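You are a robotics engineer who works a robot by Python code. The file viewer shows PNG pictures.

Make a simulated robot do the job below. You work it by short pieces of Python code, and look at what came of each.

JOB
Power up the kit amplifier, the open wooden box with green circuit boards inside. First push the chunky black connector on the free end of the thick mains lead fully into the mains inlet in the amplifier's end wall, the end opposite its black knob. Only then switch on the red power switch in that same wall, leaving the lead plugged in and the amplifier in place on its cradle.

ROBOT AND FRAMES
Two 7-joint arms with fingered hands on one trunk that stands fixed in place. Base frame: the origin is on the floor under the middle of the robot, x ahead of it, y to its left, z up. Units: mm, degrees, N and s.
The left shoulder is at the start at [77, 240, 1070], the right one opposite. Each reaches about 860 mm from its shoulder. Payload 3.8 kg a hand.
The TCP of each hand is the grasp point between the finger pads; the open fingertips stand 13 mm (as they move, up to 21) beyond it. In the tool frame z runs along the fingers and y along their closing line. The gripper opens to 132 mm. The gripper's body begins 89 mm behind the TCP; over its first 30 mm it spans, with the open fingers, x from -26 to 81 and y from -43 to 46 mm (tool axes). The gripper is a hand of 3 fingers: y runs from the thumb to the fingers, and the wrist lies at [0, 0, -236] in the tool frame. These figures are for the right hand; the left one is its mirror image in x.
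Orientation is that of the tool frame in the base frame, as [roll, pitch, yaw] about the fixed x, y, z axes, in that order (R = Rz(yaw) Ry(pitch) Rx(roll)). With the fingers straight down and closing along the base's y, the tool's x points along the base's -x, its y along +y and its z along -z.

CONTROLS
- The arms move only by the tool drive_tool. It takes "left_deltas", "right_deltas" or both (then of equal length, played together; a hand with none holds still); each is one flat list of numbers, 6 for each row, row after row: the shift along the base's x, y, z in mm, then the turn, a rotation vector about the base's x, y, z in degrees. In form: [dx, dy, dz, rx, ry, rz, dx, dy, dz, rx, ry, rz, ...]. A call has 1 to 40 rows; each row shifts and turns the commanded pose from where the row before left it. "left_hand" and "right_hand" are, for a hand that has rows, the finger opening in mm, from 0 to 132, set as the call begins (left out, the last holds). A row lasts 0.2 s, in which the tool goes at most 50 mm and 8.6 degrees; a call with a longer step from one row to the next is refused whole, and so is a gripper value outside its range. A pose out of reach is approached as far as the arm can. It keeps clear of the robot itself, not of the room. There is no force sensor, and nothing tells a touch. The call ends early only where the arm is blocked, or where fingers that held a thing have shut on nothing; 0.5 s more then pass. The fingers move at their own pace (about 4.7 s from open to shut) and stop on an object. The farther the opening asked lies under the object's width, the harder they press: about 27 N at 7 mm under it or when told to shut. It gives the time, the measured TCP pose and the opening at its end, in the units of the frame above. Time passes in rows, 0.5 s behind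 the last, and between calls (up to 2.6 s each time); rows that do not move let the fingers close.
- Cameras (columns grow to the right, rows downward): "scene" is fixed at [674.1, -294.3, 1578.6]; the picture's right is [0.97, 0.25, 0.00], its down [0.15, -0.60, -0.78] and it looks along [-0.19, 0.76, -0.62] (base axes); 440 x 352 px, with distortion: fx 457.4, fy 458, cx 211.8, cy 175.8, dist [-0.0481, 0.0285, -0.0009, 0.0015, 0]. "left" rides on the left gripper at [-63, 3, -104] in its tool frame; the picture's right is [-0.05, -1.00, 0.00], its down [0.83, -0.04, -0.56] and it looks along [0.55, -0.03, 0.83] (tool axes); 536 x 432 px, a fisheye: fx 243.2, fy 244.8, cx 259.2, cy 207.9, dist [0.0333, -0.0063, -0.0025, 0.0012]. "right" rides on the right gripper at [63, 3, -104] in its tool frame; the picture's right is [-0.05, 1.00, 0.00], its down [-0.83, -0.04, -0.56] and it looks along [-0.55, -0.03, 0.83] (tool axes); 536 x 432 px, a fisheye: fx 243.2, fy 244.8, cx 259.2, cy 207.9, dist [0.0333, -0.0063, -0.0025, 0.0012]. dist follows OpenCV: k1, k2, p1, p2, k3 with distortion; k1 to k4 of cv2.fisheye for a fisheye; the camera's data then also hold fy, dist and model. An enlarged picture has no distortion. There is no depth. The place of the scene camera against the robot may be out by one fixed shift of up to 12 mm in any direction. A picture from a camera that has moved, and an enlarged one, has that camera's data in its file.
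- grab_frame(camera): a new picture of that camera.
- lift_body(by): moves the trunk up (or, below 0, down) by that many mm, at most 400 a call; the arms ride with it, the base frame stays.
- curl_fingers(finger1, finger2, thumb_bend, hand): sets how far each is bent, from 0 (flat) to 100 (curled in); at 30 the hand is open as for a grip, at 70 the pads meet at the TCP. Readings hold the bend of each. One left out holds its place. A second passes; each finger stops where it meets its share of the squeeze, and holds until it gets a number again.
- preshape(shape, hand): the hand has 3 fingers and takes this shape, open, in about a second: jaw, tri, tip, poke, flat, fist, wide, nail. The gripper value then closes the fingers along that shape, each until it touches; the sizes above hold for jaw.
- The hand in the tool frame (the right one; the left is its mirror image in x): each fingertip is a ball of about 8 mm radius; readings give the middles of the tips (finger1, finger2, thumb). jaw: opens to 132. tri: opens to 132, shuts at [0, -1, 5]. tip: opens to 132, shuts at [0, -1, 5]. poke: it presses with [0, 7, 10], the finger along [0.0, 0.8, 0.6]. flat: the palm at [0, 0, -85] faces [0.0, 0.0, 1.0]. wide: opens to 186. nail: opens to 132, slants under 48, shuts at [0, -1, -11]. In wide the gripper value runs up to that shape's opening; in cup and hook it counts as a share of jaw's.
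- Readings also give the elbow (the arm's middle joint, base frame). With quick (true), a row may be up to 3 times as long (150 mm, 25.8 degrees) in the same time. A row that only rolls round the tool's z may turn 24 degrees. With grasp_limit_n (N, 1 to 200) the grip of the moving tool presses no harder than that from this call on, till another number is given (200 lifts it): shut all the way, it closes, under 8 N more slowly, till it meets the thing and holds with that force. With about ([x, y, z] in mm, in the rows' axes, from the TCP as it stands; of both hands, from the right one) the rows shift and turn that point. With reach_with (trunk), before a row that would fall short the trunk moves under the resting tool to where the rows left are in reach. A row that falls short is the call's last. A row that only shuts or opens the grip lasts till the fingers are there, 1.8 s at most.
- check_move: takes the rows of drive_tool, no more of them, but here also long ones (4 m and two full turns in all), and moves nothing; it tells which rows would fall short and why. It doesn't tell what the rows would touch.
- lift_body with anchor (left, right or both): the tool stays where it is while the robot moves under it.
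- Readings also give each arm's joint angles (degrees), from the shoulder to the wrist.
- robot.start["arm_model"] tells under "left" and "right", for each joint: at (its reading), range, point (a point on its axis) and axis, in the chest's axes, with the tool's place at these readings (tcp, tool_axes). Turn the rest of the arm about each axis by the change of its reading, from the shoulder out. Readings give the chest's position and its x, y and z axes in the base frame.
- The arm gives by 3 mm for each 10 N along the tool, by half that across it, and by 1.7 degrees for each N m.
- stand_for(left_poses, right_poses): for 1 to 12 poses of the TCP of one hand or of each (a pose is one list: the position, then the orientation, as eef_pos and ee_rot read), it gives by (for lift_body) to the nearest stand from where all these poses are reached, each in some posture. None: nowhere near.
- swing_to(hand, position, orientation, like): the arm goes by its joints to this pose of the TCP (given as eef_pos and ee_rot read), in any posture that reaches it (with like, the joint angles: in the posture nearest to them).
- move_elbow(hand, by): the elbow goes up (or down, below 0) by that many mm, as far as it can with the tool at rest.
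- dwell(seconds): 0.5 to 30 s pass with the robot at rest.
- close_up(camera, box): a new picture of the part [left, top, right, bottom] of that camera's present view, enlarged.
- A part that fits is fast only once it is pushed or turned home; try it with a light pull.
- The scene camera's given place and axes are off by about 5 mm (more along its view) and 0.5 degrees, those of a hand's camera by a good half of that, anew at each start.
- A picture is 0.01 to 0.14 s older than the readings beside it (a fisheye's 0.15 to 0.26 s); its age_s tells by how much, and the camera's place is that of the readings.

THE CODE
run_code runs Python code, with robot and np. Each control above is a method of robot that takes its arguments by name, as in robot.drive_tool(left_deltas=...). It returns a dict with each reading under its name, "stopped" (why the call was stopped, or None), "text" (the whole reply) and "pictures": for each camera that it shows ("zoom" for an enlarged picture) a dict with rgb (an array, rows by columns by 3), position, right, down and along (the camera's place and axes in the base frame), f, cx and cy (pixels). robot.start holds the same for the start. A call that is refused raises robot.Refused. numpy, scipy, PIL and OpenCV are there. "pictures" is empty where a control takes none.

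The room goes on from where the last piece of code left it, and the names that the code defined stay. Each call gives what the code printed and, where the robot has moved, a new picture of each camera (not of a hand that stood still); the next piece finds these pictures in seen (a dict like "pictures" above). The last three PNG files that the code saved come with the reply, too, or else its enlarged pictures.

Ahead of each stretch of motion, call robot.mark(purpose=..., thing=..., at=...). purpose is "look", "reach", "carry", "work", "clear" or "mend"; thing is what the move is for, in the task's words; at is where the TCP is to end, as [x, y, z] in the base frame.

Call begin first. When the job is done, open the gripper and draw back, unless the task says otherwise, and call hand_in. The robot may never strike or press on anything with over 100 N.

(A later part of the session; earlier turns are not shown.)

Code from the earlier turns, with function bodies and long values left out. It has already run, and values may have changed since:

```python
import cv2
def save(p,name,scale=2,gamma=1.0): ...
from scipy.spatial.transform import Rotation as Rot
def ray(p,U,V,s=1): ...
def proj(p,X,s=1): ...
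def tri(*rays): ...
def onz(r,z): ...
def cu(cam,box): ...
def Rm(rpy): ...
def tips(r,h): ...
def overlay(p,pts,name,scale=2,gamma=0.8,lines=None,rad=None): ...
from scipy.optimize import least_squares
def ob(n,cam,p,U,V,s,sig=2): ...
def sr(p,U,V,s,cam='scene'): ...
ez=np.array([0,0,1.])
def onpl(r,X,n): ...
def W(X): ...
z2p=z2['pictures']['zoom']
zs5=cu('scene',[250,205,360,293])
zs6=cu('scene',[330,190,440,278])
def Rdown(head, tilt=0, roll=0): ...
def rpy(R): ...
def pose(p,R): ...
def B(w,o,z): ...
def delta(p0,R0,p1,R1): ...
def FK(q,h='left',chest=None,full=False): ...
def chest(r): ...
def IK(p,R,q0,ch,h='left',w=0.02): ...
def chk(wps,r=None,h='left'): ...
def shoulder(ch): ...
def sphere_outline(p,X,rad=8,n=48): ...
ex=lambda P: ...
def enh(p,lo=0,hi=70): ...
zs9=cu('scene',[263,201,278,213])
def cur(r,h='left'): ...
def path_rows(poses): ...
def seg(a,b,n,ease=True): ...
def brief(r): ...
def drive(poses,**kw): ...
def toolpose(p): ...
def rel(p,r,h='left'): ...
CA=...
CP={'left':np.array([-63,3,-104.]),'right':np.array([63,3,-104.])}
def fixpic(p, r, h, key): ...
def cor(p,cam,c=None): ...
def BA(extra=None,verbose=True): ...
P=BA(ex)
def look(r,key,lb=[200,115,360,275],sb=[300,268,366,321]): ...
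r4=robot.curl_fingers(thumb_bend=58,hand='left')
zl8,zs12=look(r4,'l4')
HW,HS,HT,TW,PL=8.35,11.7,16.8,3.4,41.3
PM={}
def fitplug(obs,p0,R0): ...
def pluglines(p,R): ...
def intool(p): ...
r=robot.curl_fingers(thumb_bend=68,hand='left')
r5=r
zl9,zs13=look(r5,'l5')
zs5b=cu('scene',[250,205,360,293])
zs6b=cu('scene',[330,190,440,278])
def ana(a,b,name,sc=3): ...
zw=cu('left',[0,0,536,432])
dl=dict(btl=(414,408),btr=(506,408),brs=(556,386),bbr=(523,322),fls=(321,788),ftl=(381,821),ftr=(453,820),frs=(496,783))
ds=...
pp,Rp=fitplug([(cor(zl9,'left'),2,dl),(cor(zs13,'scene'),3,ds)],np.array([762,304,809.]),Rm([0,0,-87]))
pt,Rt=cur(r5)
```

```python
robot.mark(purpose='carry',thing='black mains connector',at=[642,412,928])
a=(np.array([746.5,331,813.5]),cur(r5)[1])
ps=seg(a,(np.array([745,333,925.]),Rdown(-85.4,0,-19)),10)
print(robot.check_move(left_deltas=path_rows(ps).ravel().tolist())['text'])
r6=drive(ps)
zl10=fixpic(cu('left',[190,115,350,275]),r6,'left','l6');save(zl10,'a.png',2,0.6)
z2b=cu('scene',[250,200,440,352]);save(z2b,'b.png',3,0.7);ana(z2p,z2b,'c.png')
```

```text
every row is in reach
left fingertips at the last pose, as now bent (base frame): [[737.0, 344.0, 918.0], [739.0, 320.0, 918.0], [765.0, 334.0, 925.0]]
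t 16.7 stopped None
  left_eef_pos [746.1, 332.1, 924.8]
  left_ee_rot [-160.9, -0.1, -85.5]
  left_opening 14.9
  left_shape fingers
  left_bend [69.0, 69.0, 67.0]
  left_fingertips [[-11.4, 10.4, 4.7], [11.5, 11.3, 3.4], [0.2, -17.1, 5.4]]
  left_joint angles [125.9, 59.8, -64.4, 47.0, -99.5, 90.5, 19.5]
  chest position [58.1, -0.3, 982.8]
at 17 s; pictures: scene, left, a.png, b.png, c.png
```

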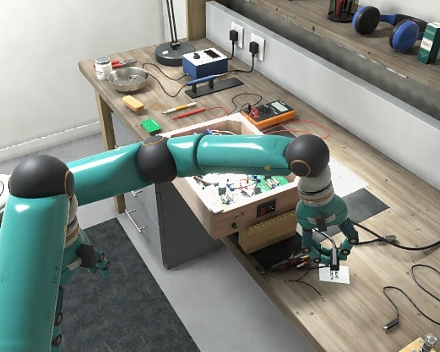

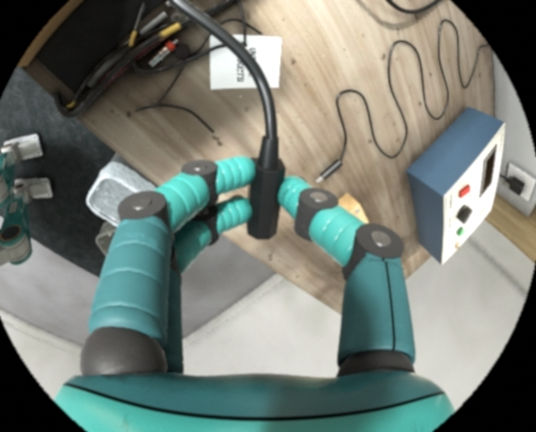

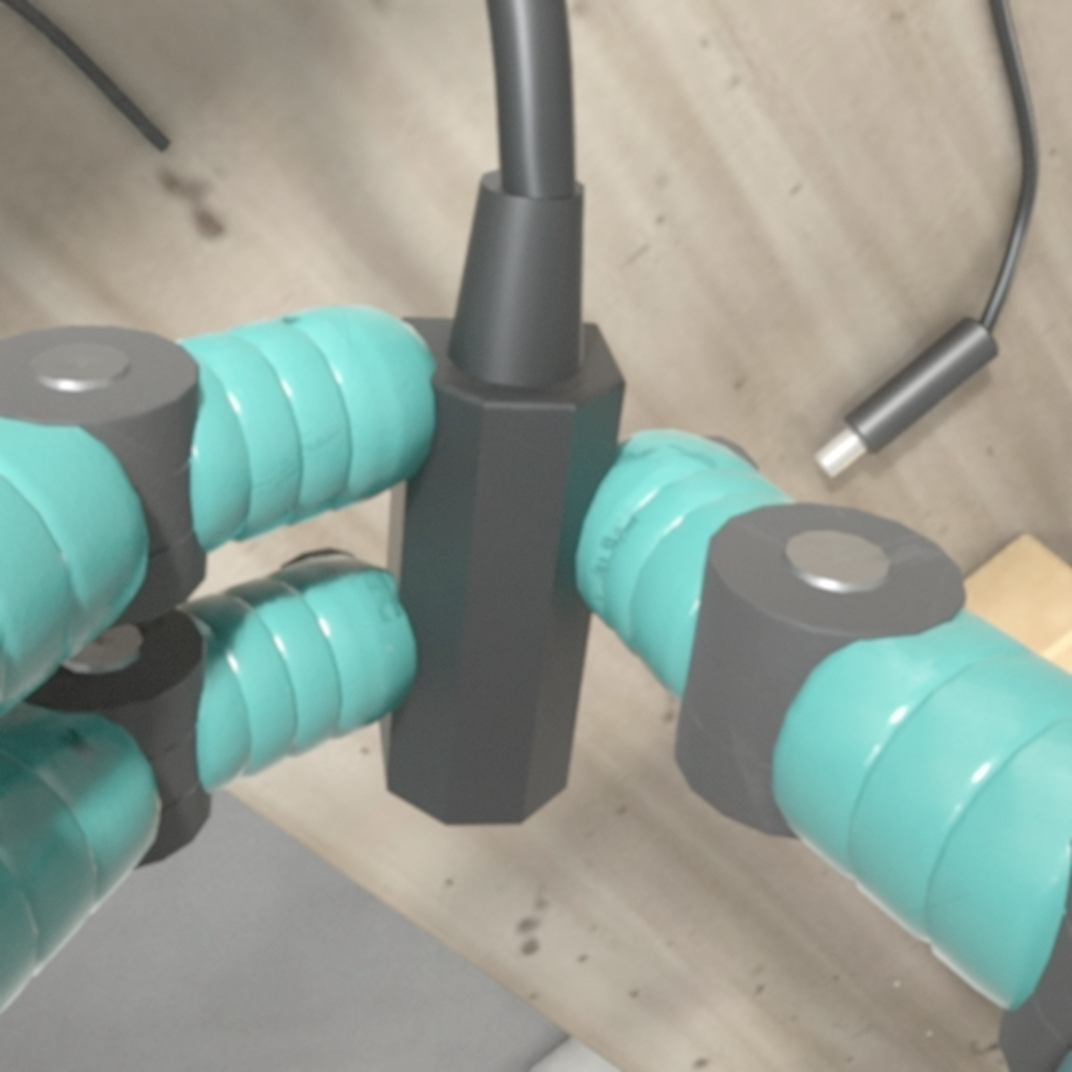

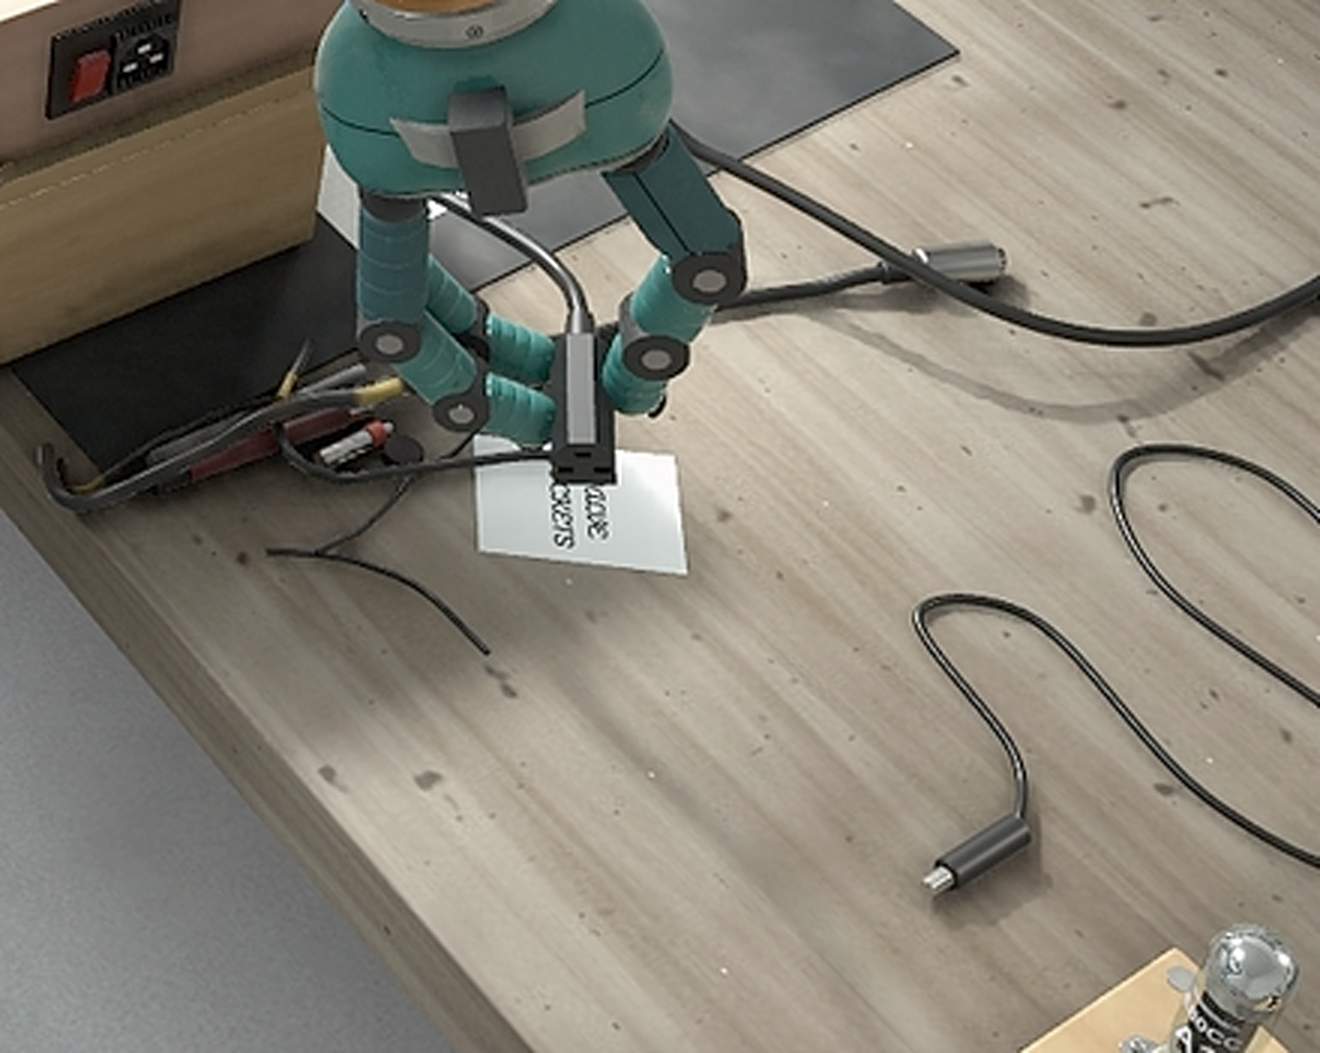

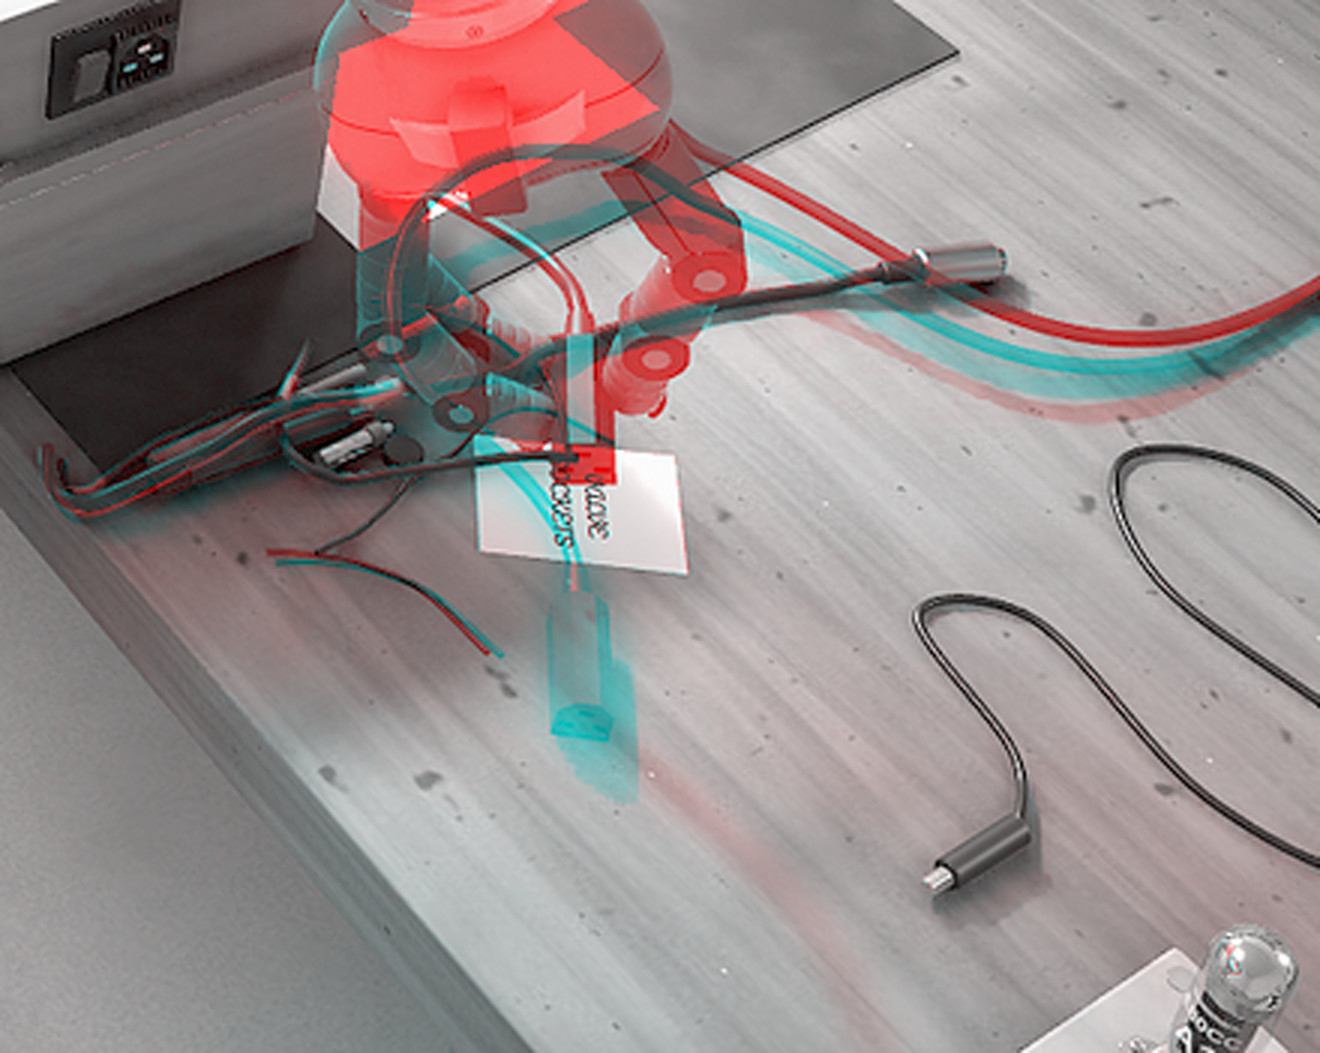

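```python
r7=robot.lift_body(by=85);brief(r7)
cL=P['cornerL'].copy();cR=P['cornerR'].copy();ew=cR-cL;ew[2]=0;ew/=np.linalg.norm(ew);nin=np.cross(ez,ew)
hin=np.degrees(np.arctan2(nin[1],nin[0]));print(hin)
for n in ('pinL','pinR','pinT','shBL','shTL','shTR'): print(n,W(P[n]))
prel=np.array([26.7,-3.2,7.5]);Rrel=Rm([172.4,-0.2,0.9])
def tool_for(pp,Rp):
    R=Rp@Rrel.T;return pp-R@prel,R
def split(R):
    z=R[:,2];ax=np.cross([0,0,-1.],z);v=ax/np.linalg.norm(ax)*np.arcsin(np.linalg.norm(ax))
    x=Rot.from_rotvec(-v).apply(R[:,0]);return v,np.degrees(np.arctan2(x[1],x[0]))
pa,Ra=cur(r7);pb,Rb=tool_for(B(135.3,6.3+24,923),Rm([0,0,hin]))
va,ha=split(Ra);vb,hb=split(Rb);ha%=360
ss=lambda t:np.clip(t,0,1)**2*(3-2*np.clip(t,0,1))
N=34;ps=[]
for t in np.linspace(0,1,N+1):
    u=ss(t);uh=ss(t/0.92);uz=ss((t-0.4)/0.6)
    p=pa+(pb-pa)*u;p[2]=pa[2]+(pb[2]-pa[2])*uz
    ps.append((p,Rot.from_rotvec(va+(vb-va)*u**1.35).as_matrix()@Rdown(ha+(hb-ha)*uh)))
q=np.array(r7['left_joint angles'])
for i,(p,R) in enumerate(ps):
    q,e1,e2=IK(p,R,q,chest(r7))
    if i%3==0 or i==N: print(i,W(p),q,round(e1,2))
rows=path_rows(ps);print(np.linalg.norm(rows[:,3:],axis=1).max())
print(robot.check_move(left_deltas=rows.ravel().tolist())['text'])
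```

```text
t 18.3 stopped None
  left_eef_pos [745.8, 332.7, 1007.7]
  left_ee_rot [-161.2, -0.3, -85.6]
  left_opening 14.9
  left_shape fingers
  left_bend [69.0, 69.0, 67.0]
  left_fingertips [[-11.4, 10.4, 4.7], [11.5, 11.3, 3.4], [0.2, -17.1, 5.4]]
  left_joint angles [121.7, 53.2, -64.5, 35.8, -99.7, 89.4, 13.8]
  chest position [44.7, -0.7, 1065.0]
131.71183607829514
pinL [129.88   7.16 918.06]
pinR [139.96   7.05 917.96]
pinT [134.94   7.05 924.07]
shBL [123.67   7.16 908.66]
shTL [123.63   7.57 932.02]
shTR [146.     7.26 931.42]
0 [ 164.91  176.98 1007.7 ] [121.46  53.88 -64.4   37.04 -99.62  89.47  14.34] 0.0
3 [ 164.36  174.34 1007.7 ] [121.27  54.52 -64.41  38.01 -99.38  89.69  11.  ] 0.0
6 [ 162.85  167.09 1007.7 ] [120.99  55.76 -64.48  39.52 -98.68  90.51   1.31] 0.0
9 [ 160.58  156.21 1007.7 ] [120.88  57.   -64.65  40.37 -97.6   92.03 -13.79] 0.0
12 [ 157.76  142.69 1007.7 ] [121.01  57.92 -64.9   40.   -96.32  94.25 -32.99] 0.0
15 [ 154.59  127.52 1006.65] [121.27  58.36 -65.24  38.35 -95.03  97.   -54.75] 0.0
18 [151.29 111.69 998.4 ] [120.76  58.7  -65.57  36.67 -93.72  99.53 -76.87] 0.0
21 [148.05  96.19 984.4 ] [119.6   58.83 -65.86  34.89 -92.5  101.7  -97.87] 0.0
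24 [145.09  82.01 967.64] [ 118.16   58.61  -66.17   32.76  -91.52  103.49 -116.32] 0.0
27 [142.61  70.14 951.07] [ 116.78   58.01  -66.5    30.25  -90.87  104.86 -130.67] 0.0
30 [140.83  61.56 937.67] [ 115.75   57.2   -66.81   27.76  -90.54  105.77 -139.13] 0.0
33 [139.93  57.28 930.41] [ 115.23   56.64  -67.     26.2   -90.45  106.19 -140.96] 0.0
34 [139.87  56.97 929.86] [ 115.19   56.59  -67.01   26.08  -90.44  106.21 -141.05] 0.0
6.857954060014898
every row is in reach
left fingertips at the last pose, as now bent (base frame): [[662.0, 403.0, 925.0], [647.0, 421.0, 926.0], [634.0, 393.0, 928.0]]
at 19 s; pictures: scene, right, left
```

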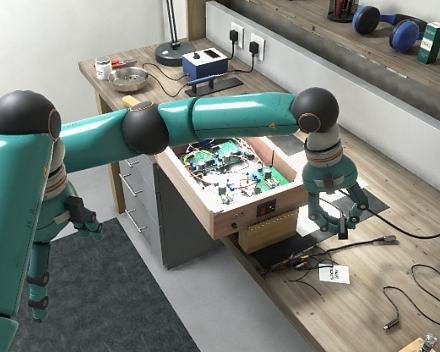

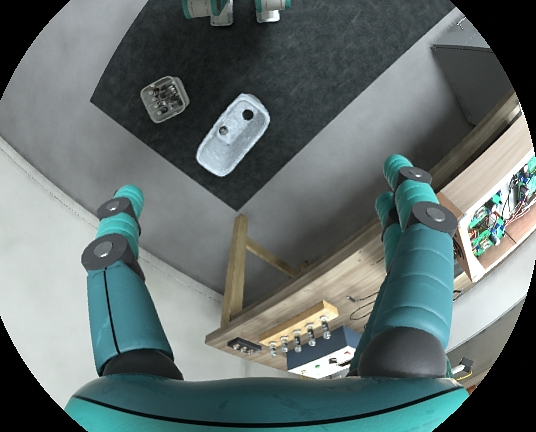

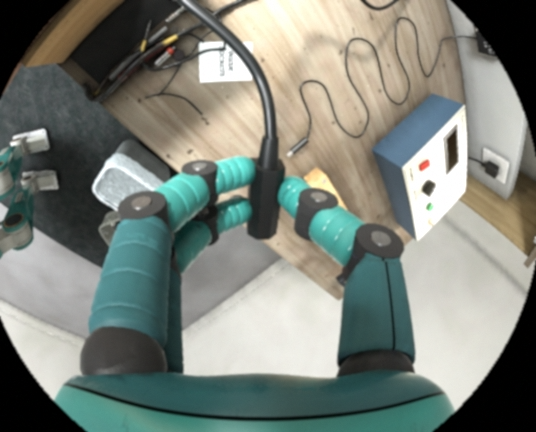

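```python
carry=ps
r8=drive(carry[:23])
zl11=fixpic(cu('left',[190,115,350,275]),r8,'left','l8');ana(zl10,zl11,'a.png',2)
z2c=cu('scene',[220,150,440,326]);save(z2c,'b.png',3,0.7)
```

```text
t 23.3 stopped None
  left_eef_pos [674.6, 385.2, 980.6]
  left_ee_rot [-178.4, 3.8, 162.6]
  left_opening 15.0
  left_shape fingers
  left_bend [69.0, 69.0, 67.0]
  left_fingertips [[-11.4, 10.4, 4.7], [11.5, 11.3, 3.4], [0.2, -17.1, 5.4]]
  left_joint angles [119.6, 58.3, -66.3, 32.9, -92.1, 102.4, -105.1]
  chest position [44.4, -0.6, 1064.9]
at 23 s; pictures: scene, left, a.png, b.png
```

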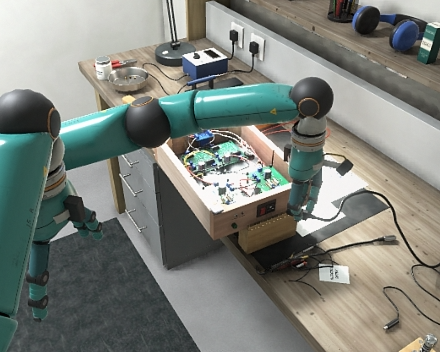

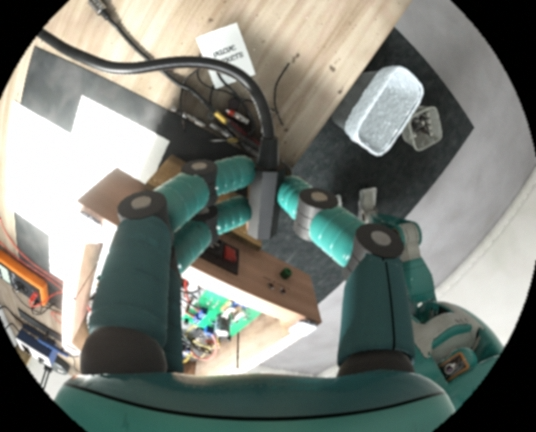

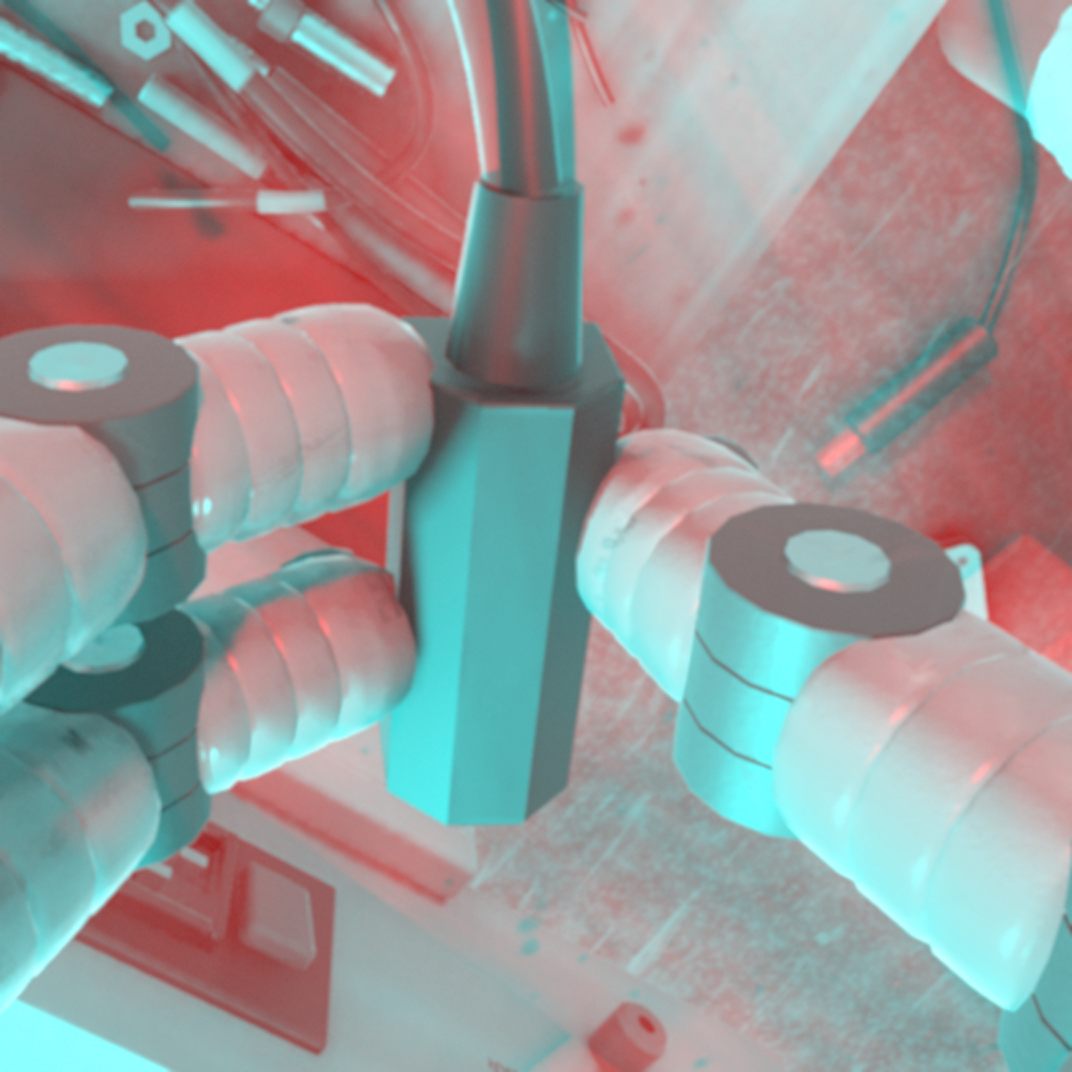

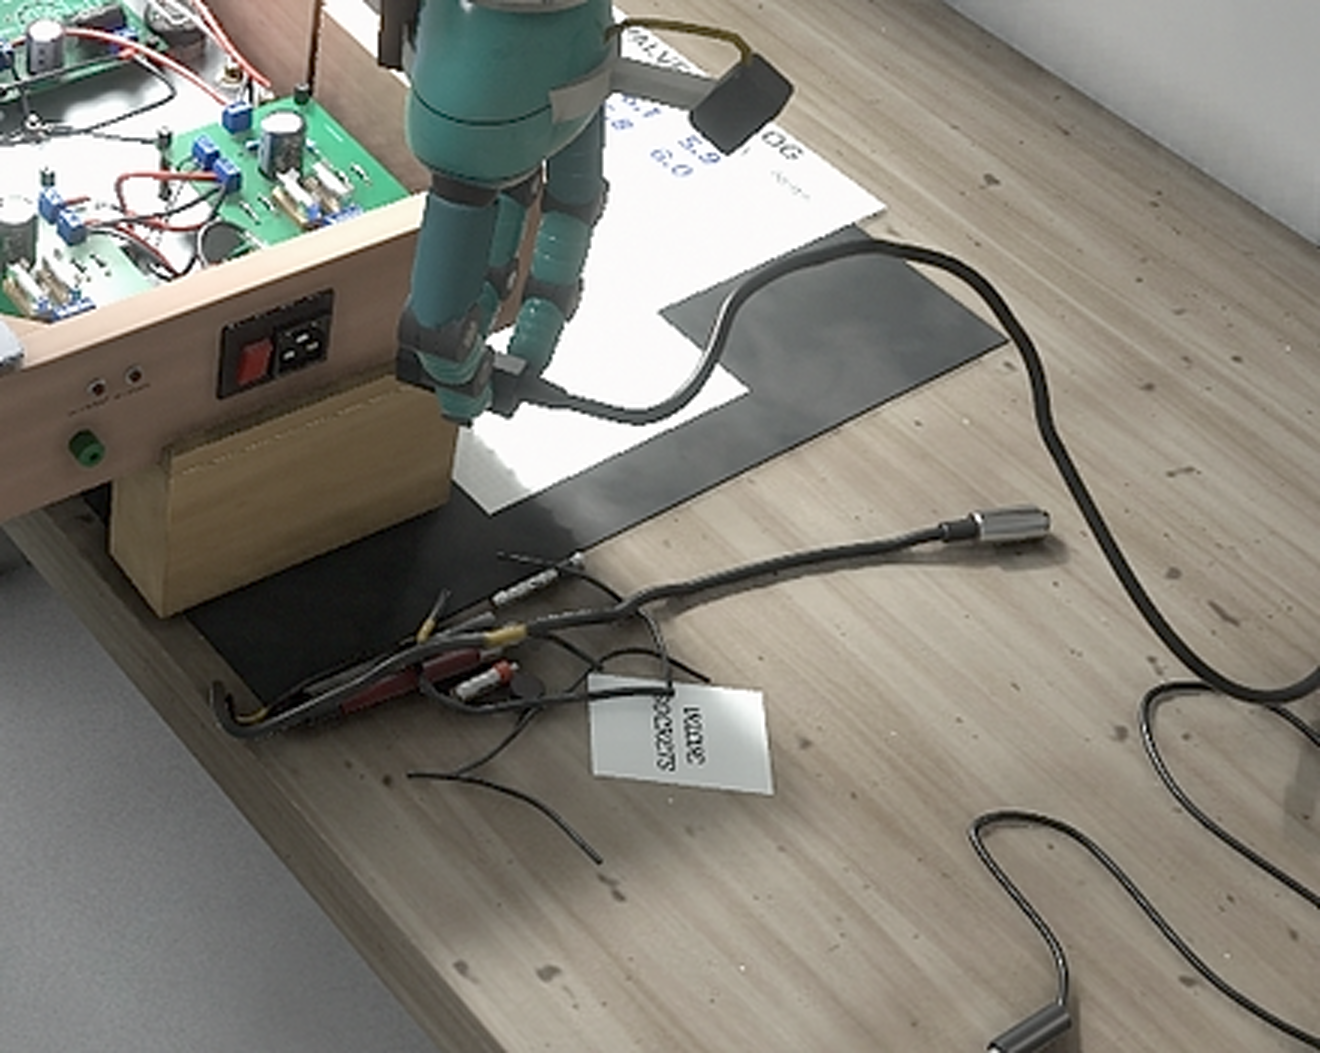

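```python
zs14=cu('scene',[365,215,440,300]);save(zs14,'a.png',2,0.8)
zr5=cu('right',[290,240,420,380]);save(zr5,'b.png',2,0.8)
zl12=fixpic(cu('left',[195,225,255,285]),r8,'left','l8');save(zl12,'c.png',2,0.55)
```

```text
at 23 s; pictures: a.png, b.png, c.png
```

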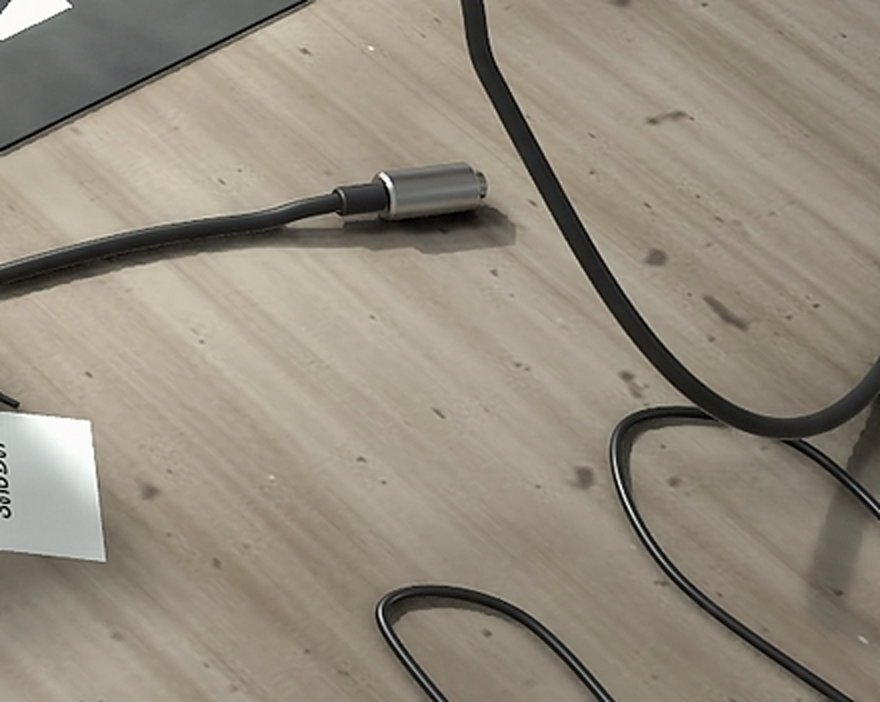

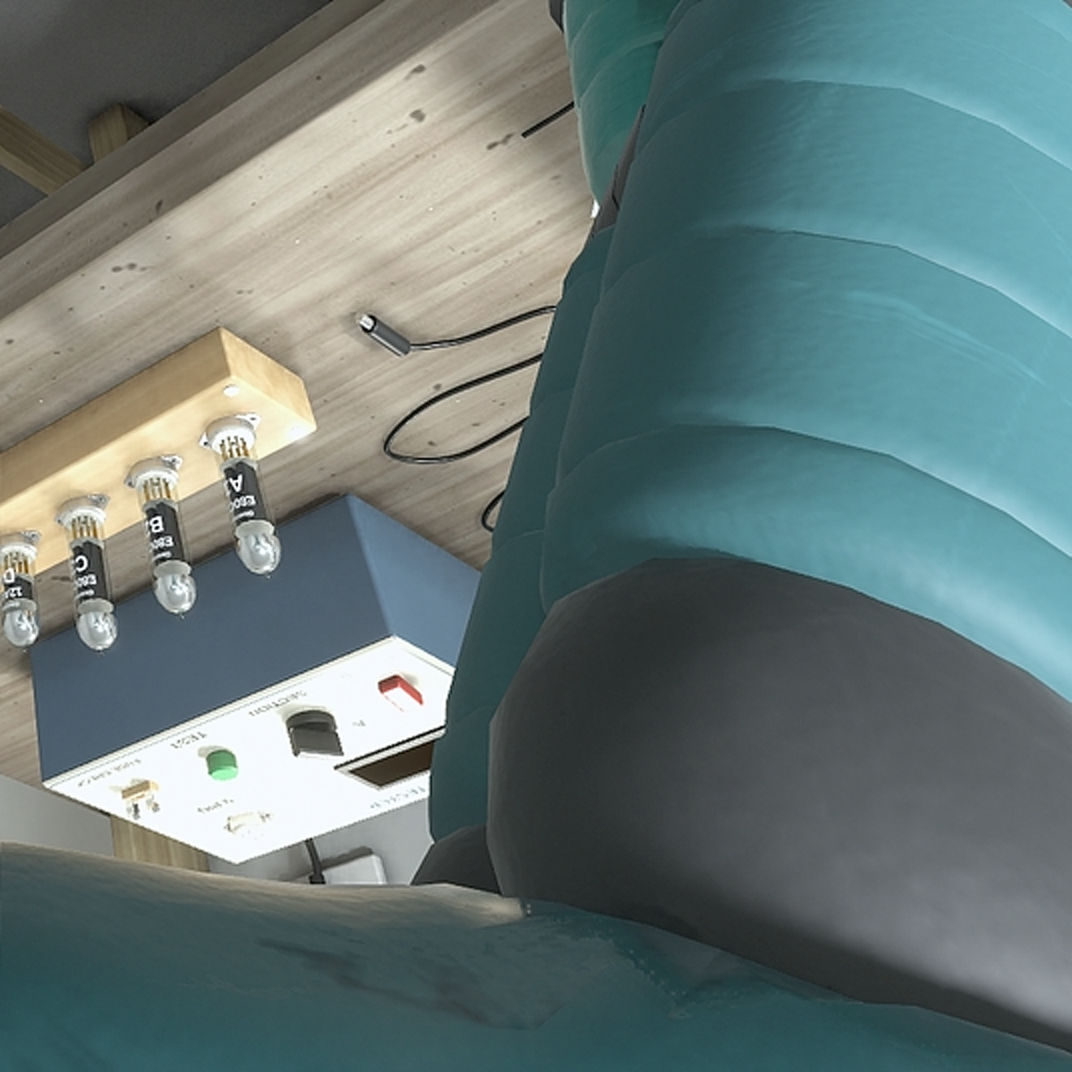

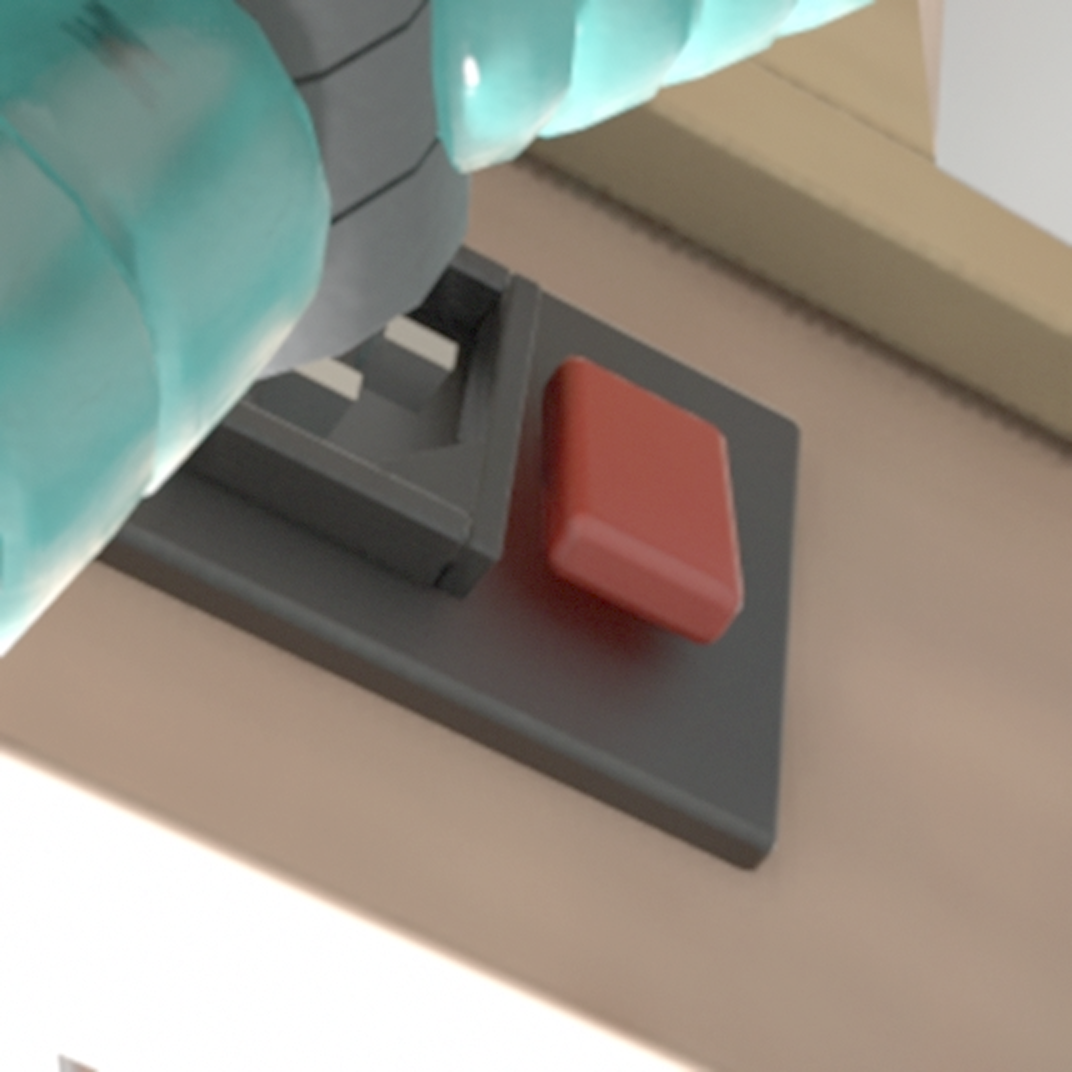

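```python
r9=drive(carry[22:]);print(carry[-1][0],rpy(carry[-1][1]))
zl13=fixpic(cu('left',[190,140,350,300]),r9,'left','l9');save(zl13,'a.png',2,0.55)
zl14=fixpic(cu('left',[232,218,312,298]),r9,'left','l9');save(zl14,'b.png',2,0.55)
zs15=cu('scene',[250,190,315,242]);save(zs15,'c.png',3,0.55)
```

```text
t 26.0 stopped None
  left_eef_pos [646.5, 405.4, 931.2]
  left_ee_rot [-172.3, -0.1, 132.6]
  left_opening 15.0
  left_shape fingers
  left_bend [69.0, 69.0, 67.0]
  left_fingertips [[-11.4, 10.4, 4.7], [11.5, 11.3, 3.4], [0.2, -17.1, 5.4]]
  left_joint angles [115.9, 55.6, -67.4, 23.6, -90.5, 106.2, -142.3]
  chest position [44.3, -0.6, 1064.9]
[647.25 405.62 929.86] [-172.4    -0.32  132.58]
at 26 s; pictures: scene, left, a.png, b.png, c.png
```

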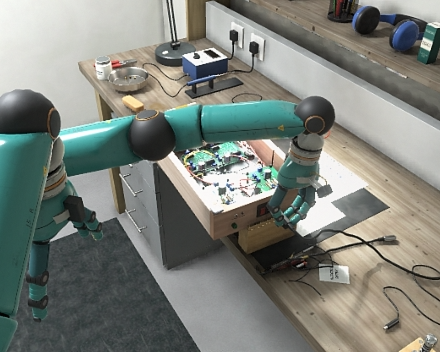

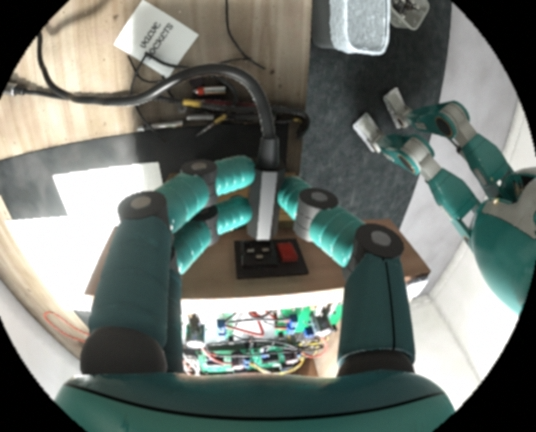

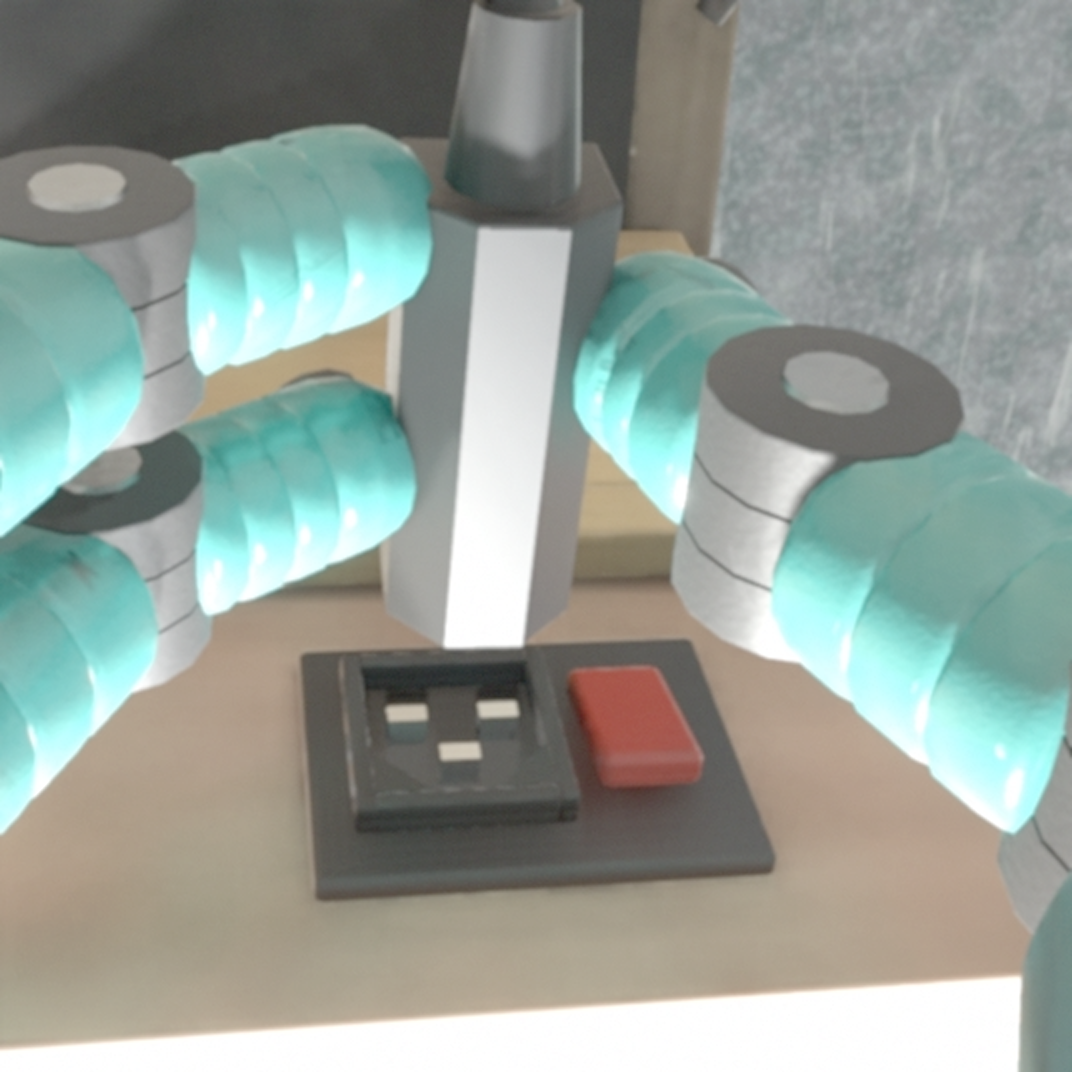

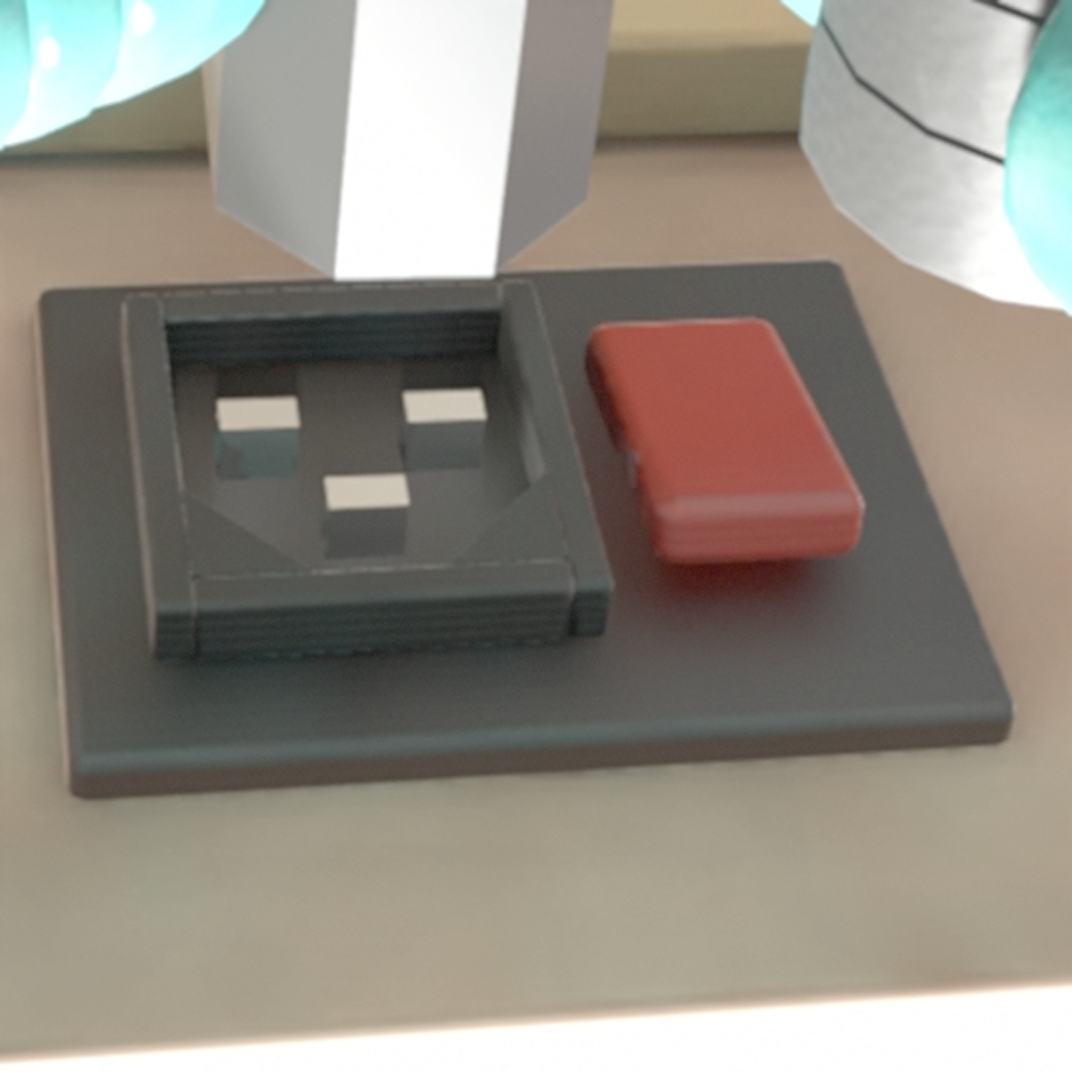

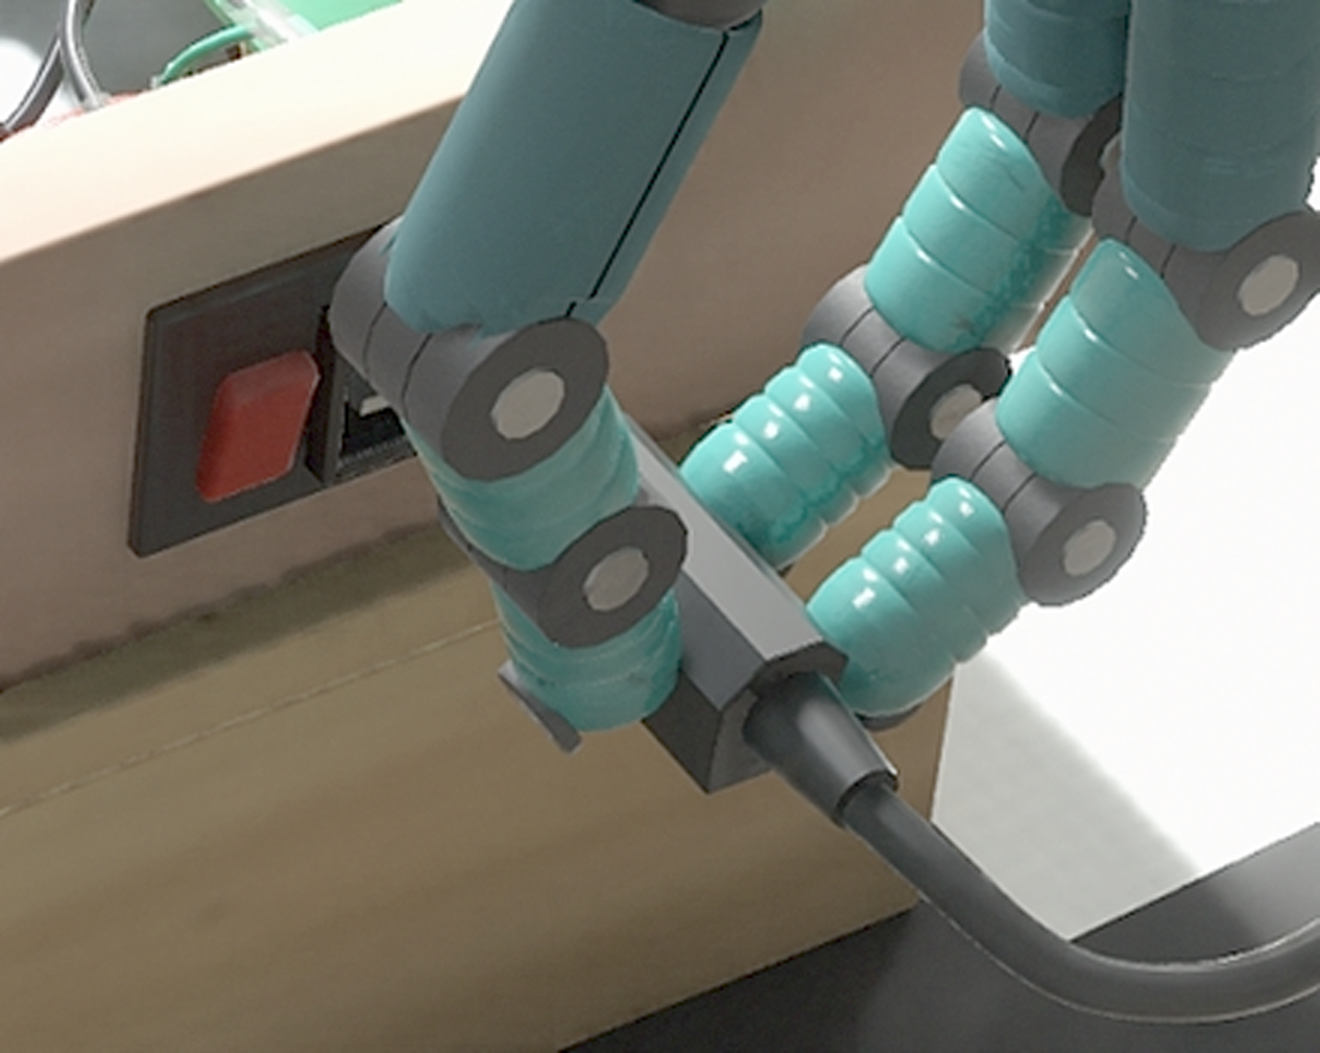

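```python
for n,q in dict(pinR=(258,414),pinL=(444,405),pinT=(366,491),inBR=(165,319),inBL=(502,310),inSR=(185,493),inSL=(545,478),shTL=(612,588),shTR=(157,607),shBL=(534,280)).items(): ob(n,'left',zl14,*q,2,2 if n[:3]=='pin' else 4)
for n,q in dict(pinL=(577,655),pinT=(675,530),pinR=(750,593),inBL=(494,796),inBR=(822,673),inSR=(843,480)).items(): ob(n,'scene',zs9,*q,3,3 if n[:3]=='pin' else 5)
for n,q in dict(pinL=(422,343),inBL=(503,293),inSL=(461,442),shTL=(500,557),shBL=(541,285)).items(): ob(n,'left',zl12,*q,2,2 if n[:3]=='pin' else 4)
P=BA(ex,False)
cL=P['cornerL'].copy();cR=P['cornerR'].copy();ew=cR-cL;ew[2]=0;ew/=np.linalg.norm(ew);nin=np.cross(ez,ew)
hin=np.degrees(np.arctan2(nin[1],nin[0]));print(hin,cL)
for n in ('pinL','pinR','pinT','shBL','shTL','shTR','inBL','inBR','inSL','inSR'): print(n,W(P[n]))
dl=dict(bbr=(597,143),brs=(621,205),btl=(478,228),btr=(571,229),fls=(385,607),ftl=(444,647),ftr=(523,646),frs=(567,607))
dl2=dict(fls=(216,205),ftl=(335,279),ftr=(495,277),frs=(586,200))
ds=dict(bbr=(709,793),brs=(721,710),btr=(767,660),btl=(823,641),bls=(847,659))
pp,Rp=fitplug([(intool(zl13),2,dl),(intool(zl14),2,dl2)],np.array([27,-3,7.]),Rm([173,0,0]));print('tool',pp,rpy(Rp))
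pp,Rp=fitplug([(cor(zl13,'left'),2,dl),(cor(zl14,'left'),2,dl2)],B(135,30,923),Rm([0,0,hin]));print('left only',W(pp),rpy(Rp))
pp,Rp=fitplug([(cor(zl13,'left'),2,dl),(cor(zl14,'left'),2,dl2),(cor(zs15,'scene'),3,ds)],B(135,30,923),Rm([0,0,hin]));print('both',W(pp),rpy(Rp))
print('rim',[W(onz(sr(zl13,*q,2,'left'),cL[2])) for q in [(0,1048),(1020,977)]])
z2d=cu('scene',[220,150,440,326]);save(z2d,'b.png',3,0.7);ana(z2c,z2d,'c.png')
```

```text
{'scene': array([ -3.67,  -5.76, -12.13,   0.2 ,  -0.28,   0.1 ]), 'right': array([-1.17, -0.32,  0.39,  0.26, -0.13, -0.06]), 'left': array([-0.2 , -0.05,  0.26,  0.09,  0.06, -0.44])} cost 33.78811520409802
{'r0': array([-0.01, -0.18,  0.03,  0.02,  0.02, -0.04]), 'l0': array([-0.09,  0.06,  0.03, -0.02, -0.  , -0.03]), 'l1': array([-0.4 , -0.04, -0.13,  0.01, -0.07,  0.02]), 'r1': array([-0.01,  0.17, -0.02, -0.  , -0.03,  0.04]), 'l2': array([ 0.2 ,  0.07,  0.03, -0.01,  0.02, -0.02]), 'l3': array([ 0.,  0.,  0., -0.,  0.,  0.]), 'l4': array([ 0.,  0., -0., -0., -0., -0.]), 'l5': array([ 0., -0.,  0.,  0., -0., -0.]), 'l6': array([-0., -0.,  0.,  0.,  0.,  0.]), 'l8': array([ 1.46, -0.36,  0.09,  0.06,  0.14, -0.  ]), 'l9': array([-0.4 ,  0.23, -0.01, -0.02, -0.04,  0.02])}
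big jointL right [-1.4  -2.88]
big plTL scene [0.24 2.33]
big inSL left [-2.1  -0.43]
131.69170837906077 [504.73 355.6  950.45]
pinL [130.2    6.85 917.34]
pinR [140.12   6.8  917.31]
pinT [135.23   6.85 923.35]
shBL [123.84   6.96 907.99]
shTL [124.02   7.32 931.2 ]
shTR [146.38   6.95 930.63]
inBL [126.     6.92 910.16]
inBR [144.49   7.42 910.56]
inSL [125.29   3.41 919.37]
inSR [144.46   7.38 923.31]
rms px 1.7961469314318517
tool [26.01 -3.11  6.86] [174.53  -0.77   0.31]
rms px 1.796146931431783
left only [135.9   30.51 925.4 ] [  2.21   0.71 132.35]
rms px 2.6568067833078373
both [135.89  30.42 925.37] [  2.18  -0.02 132.31]
rim [array([178.91,   0.63, 950.45]), array([ 83.64,   0.82, 950.45])]
at 26 s; pictures: b.png, c.png
```

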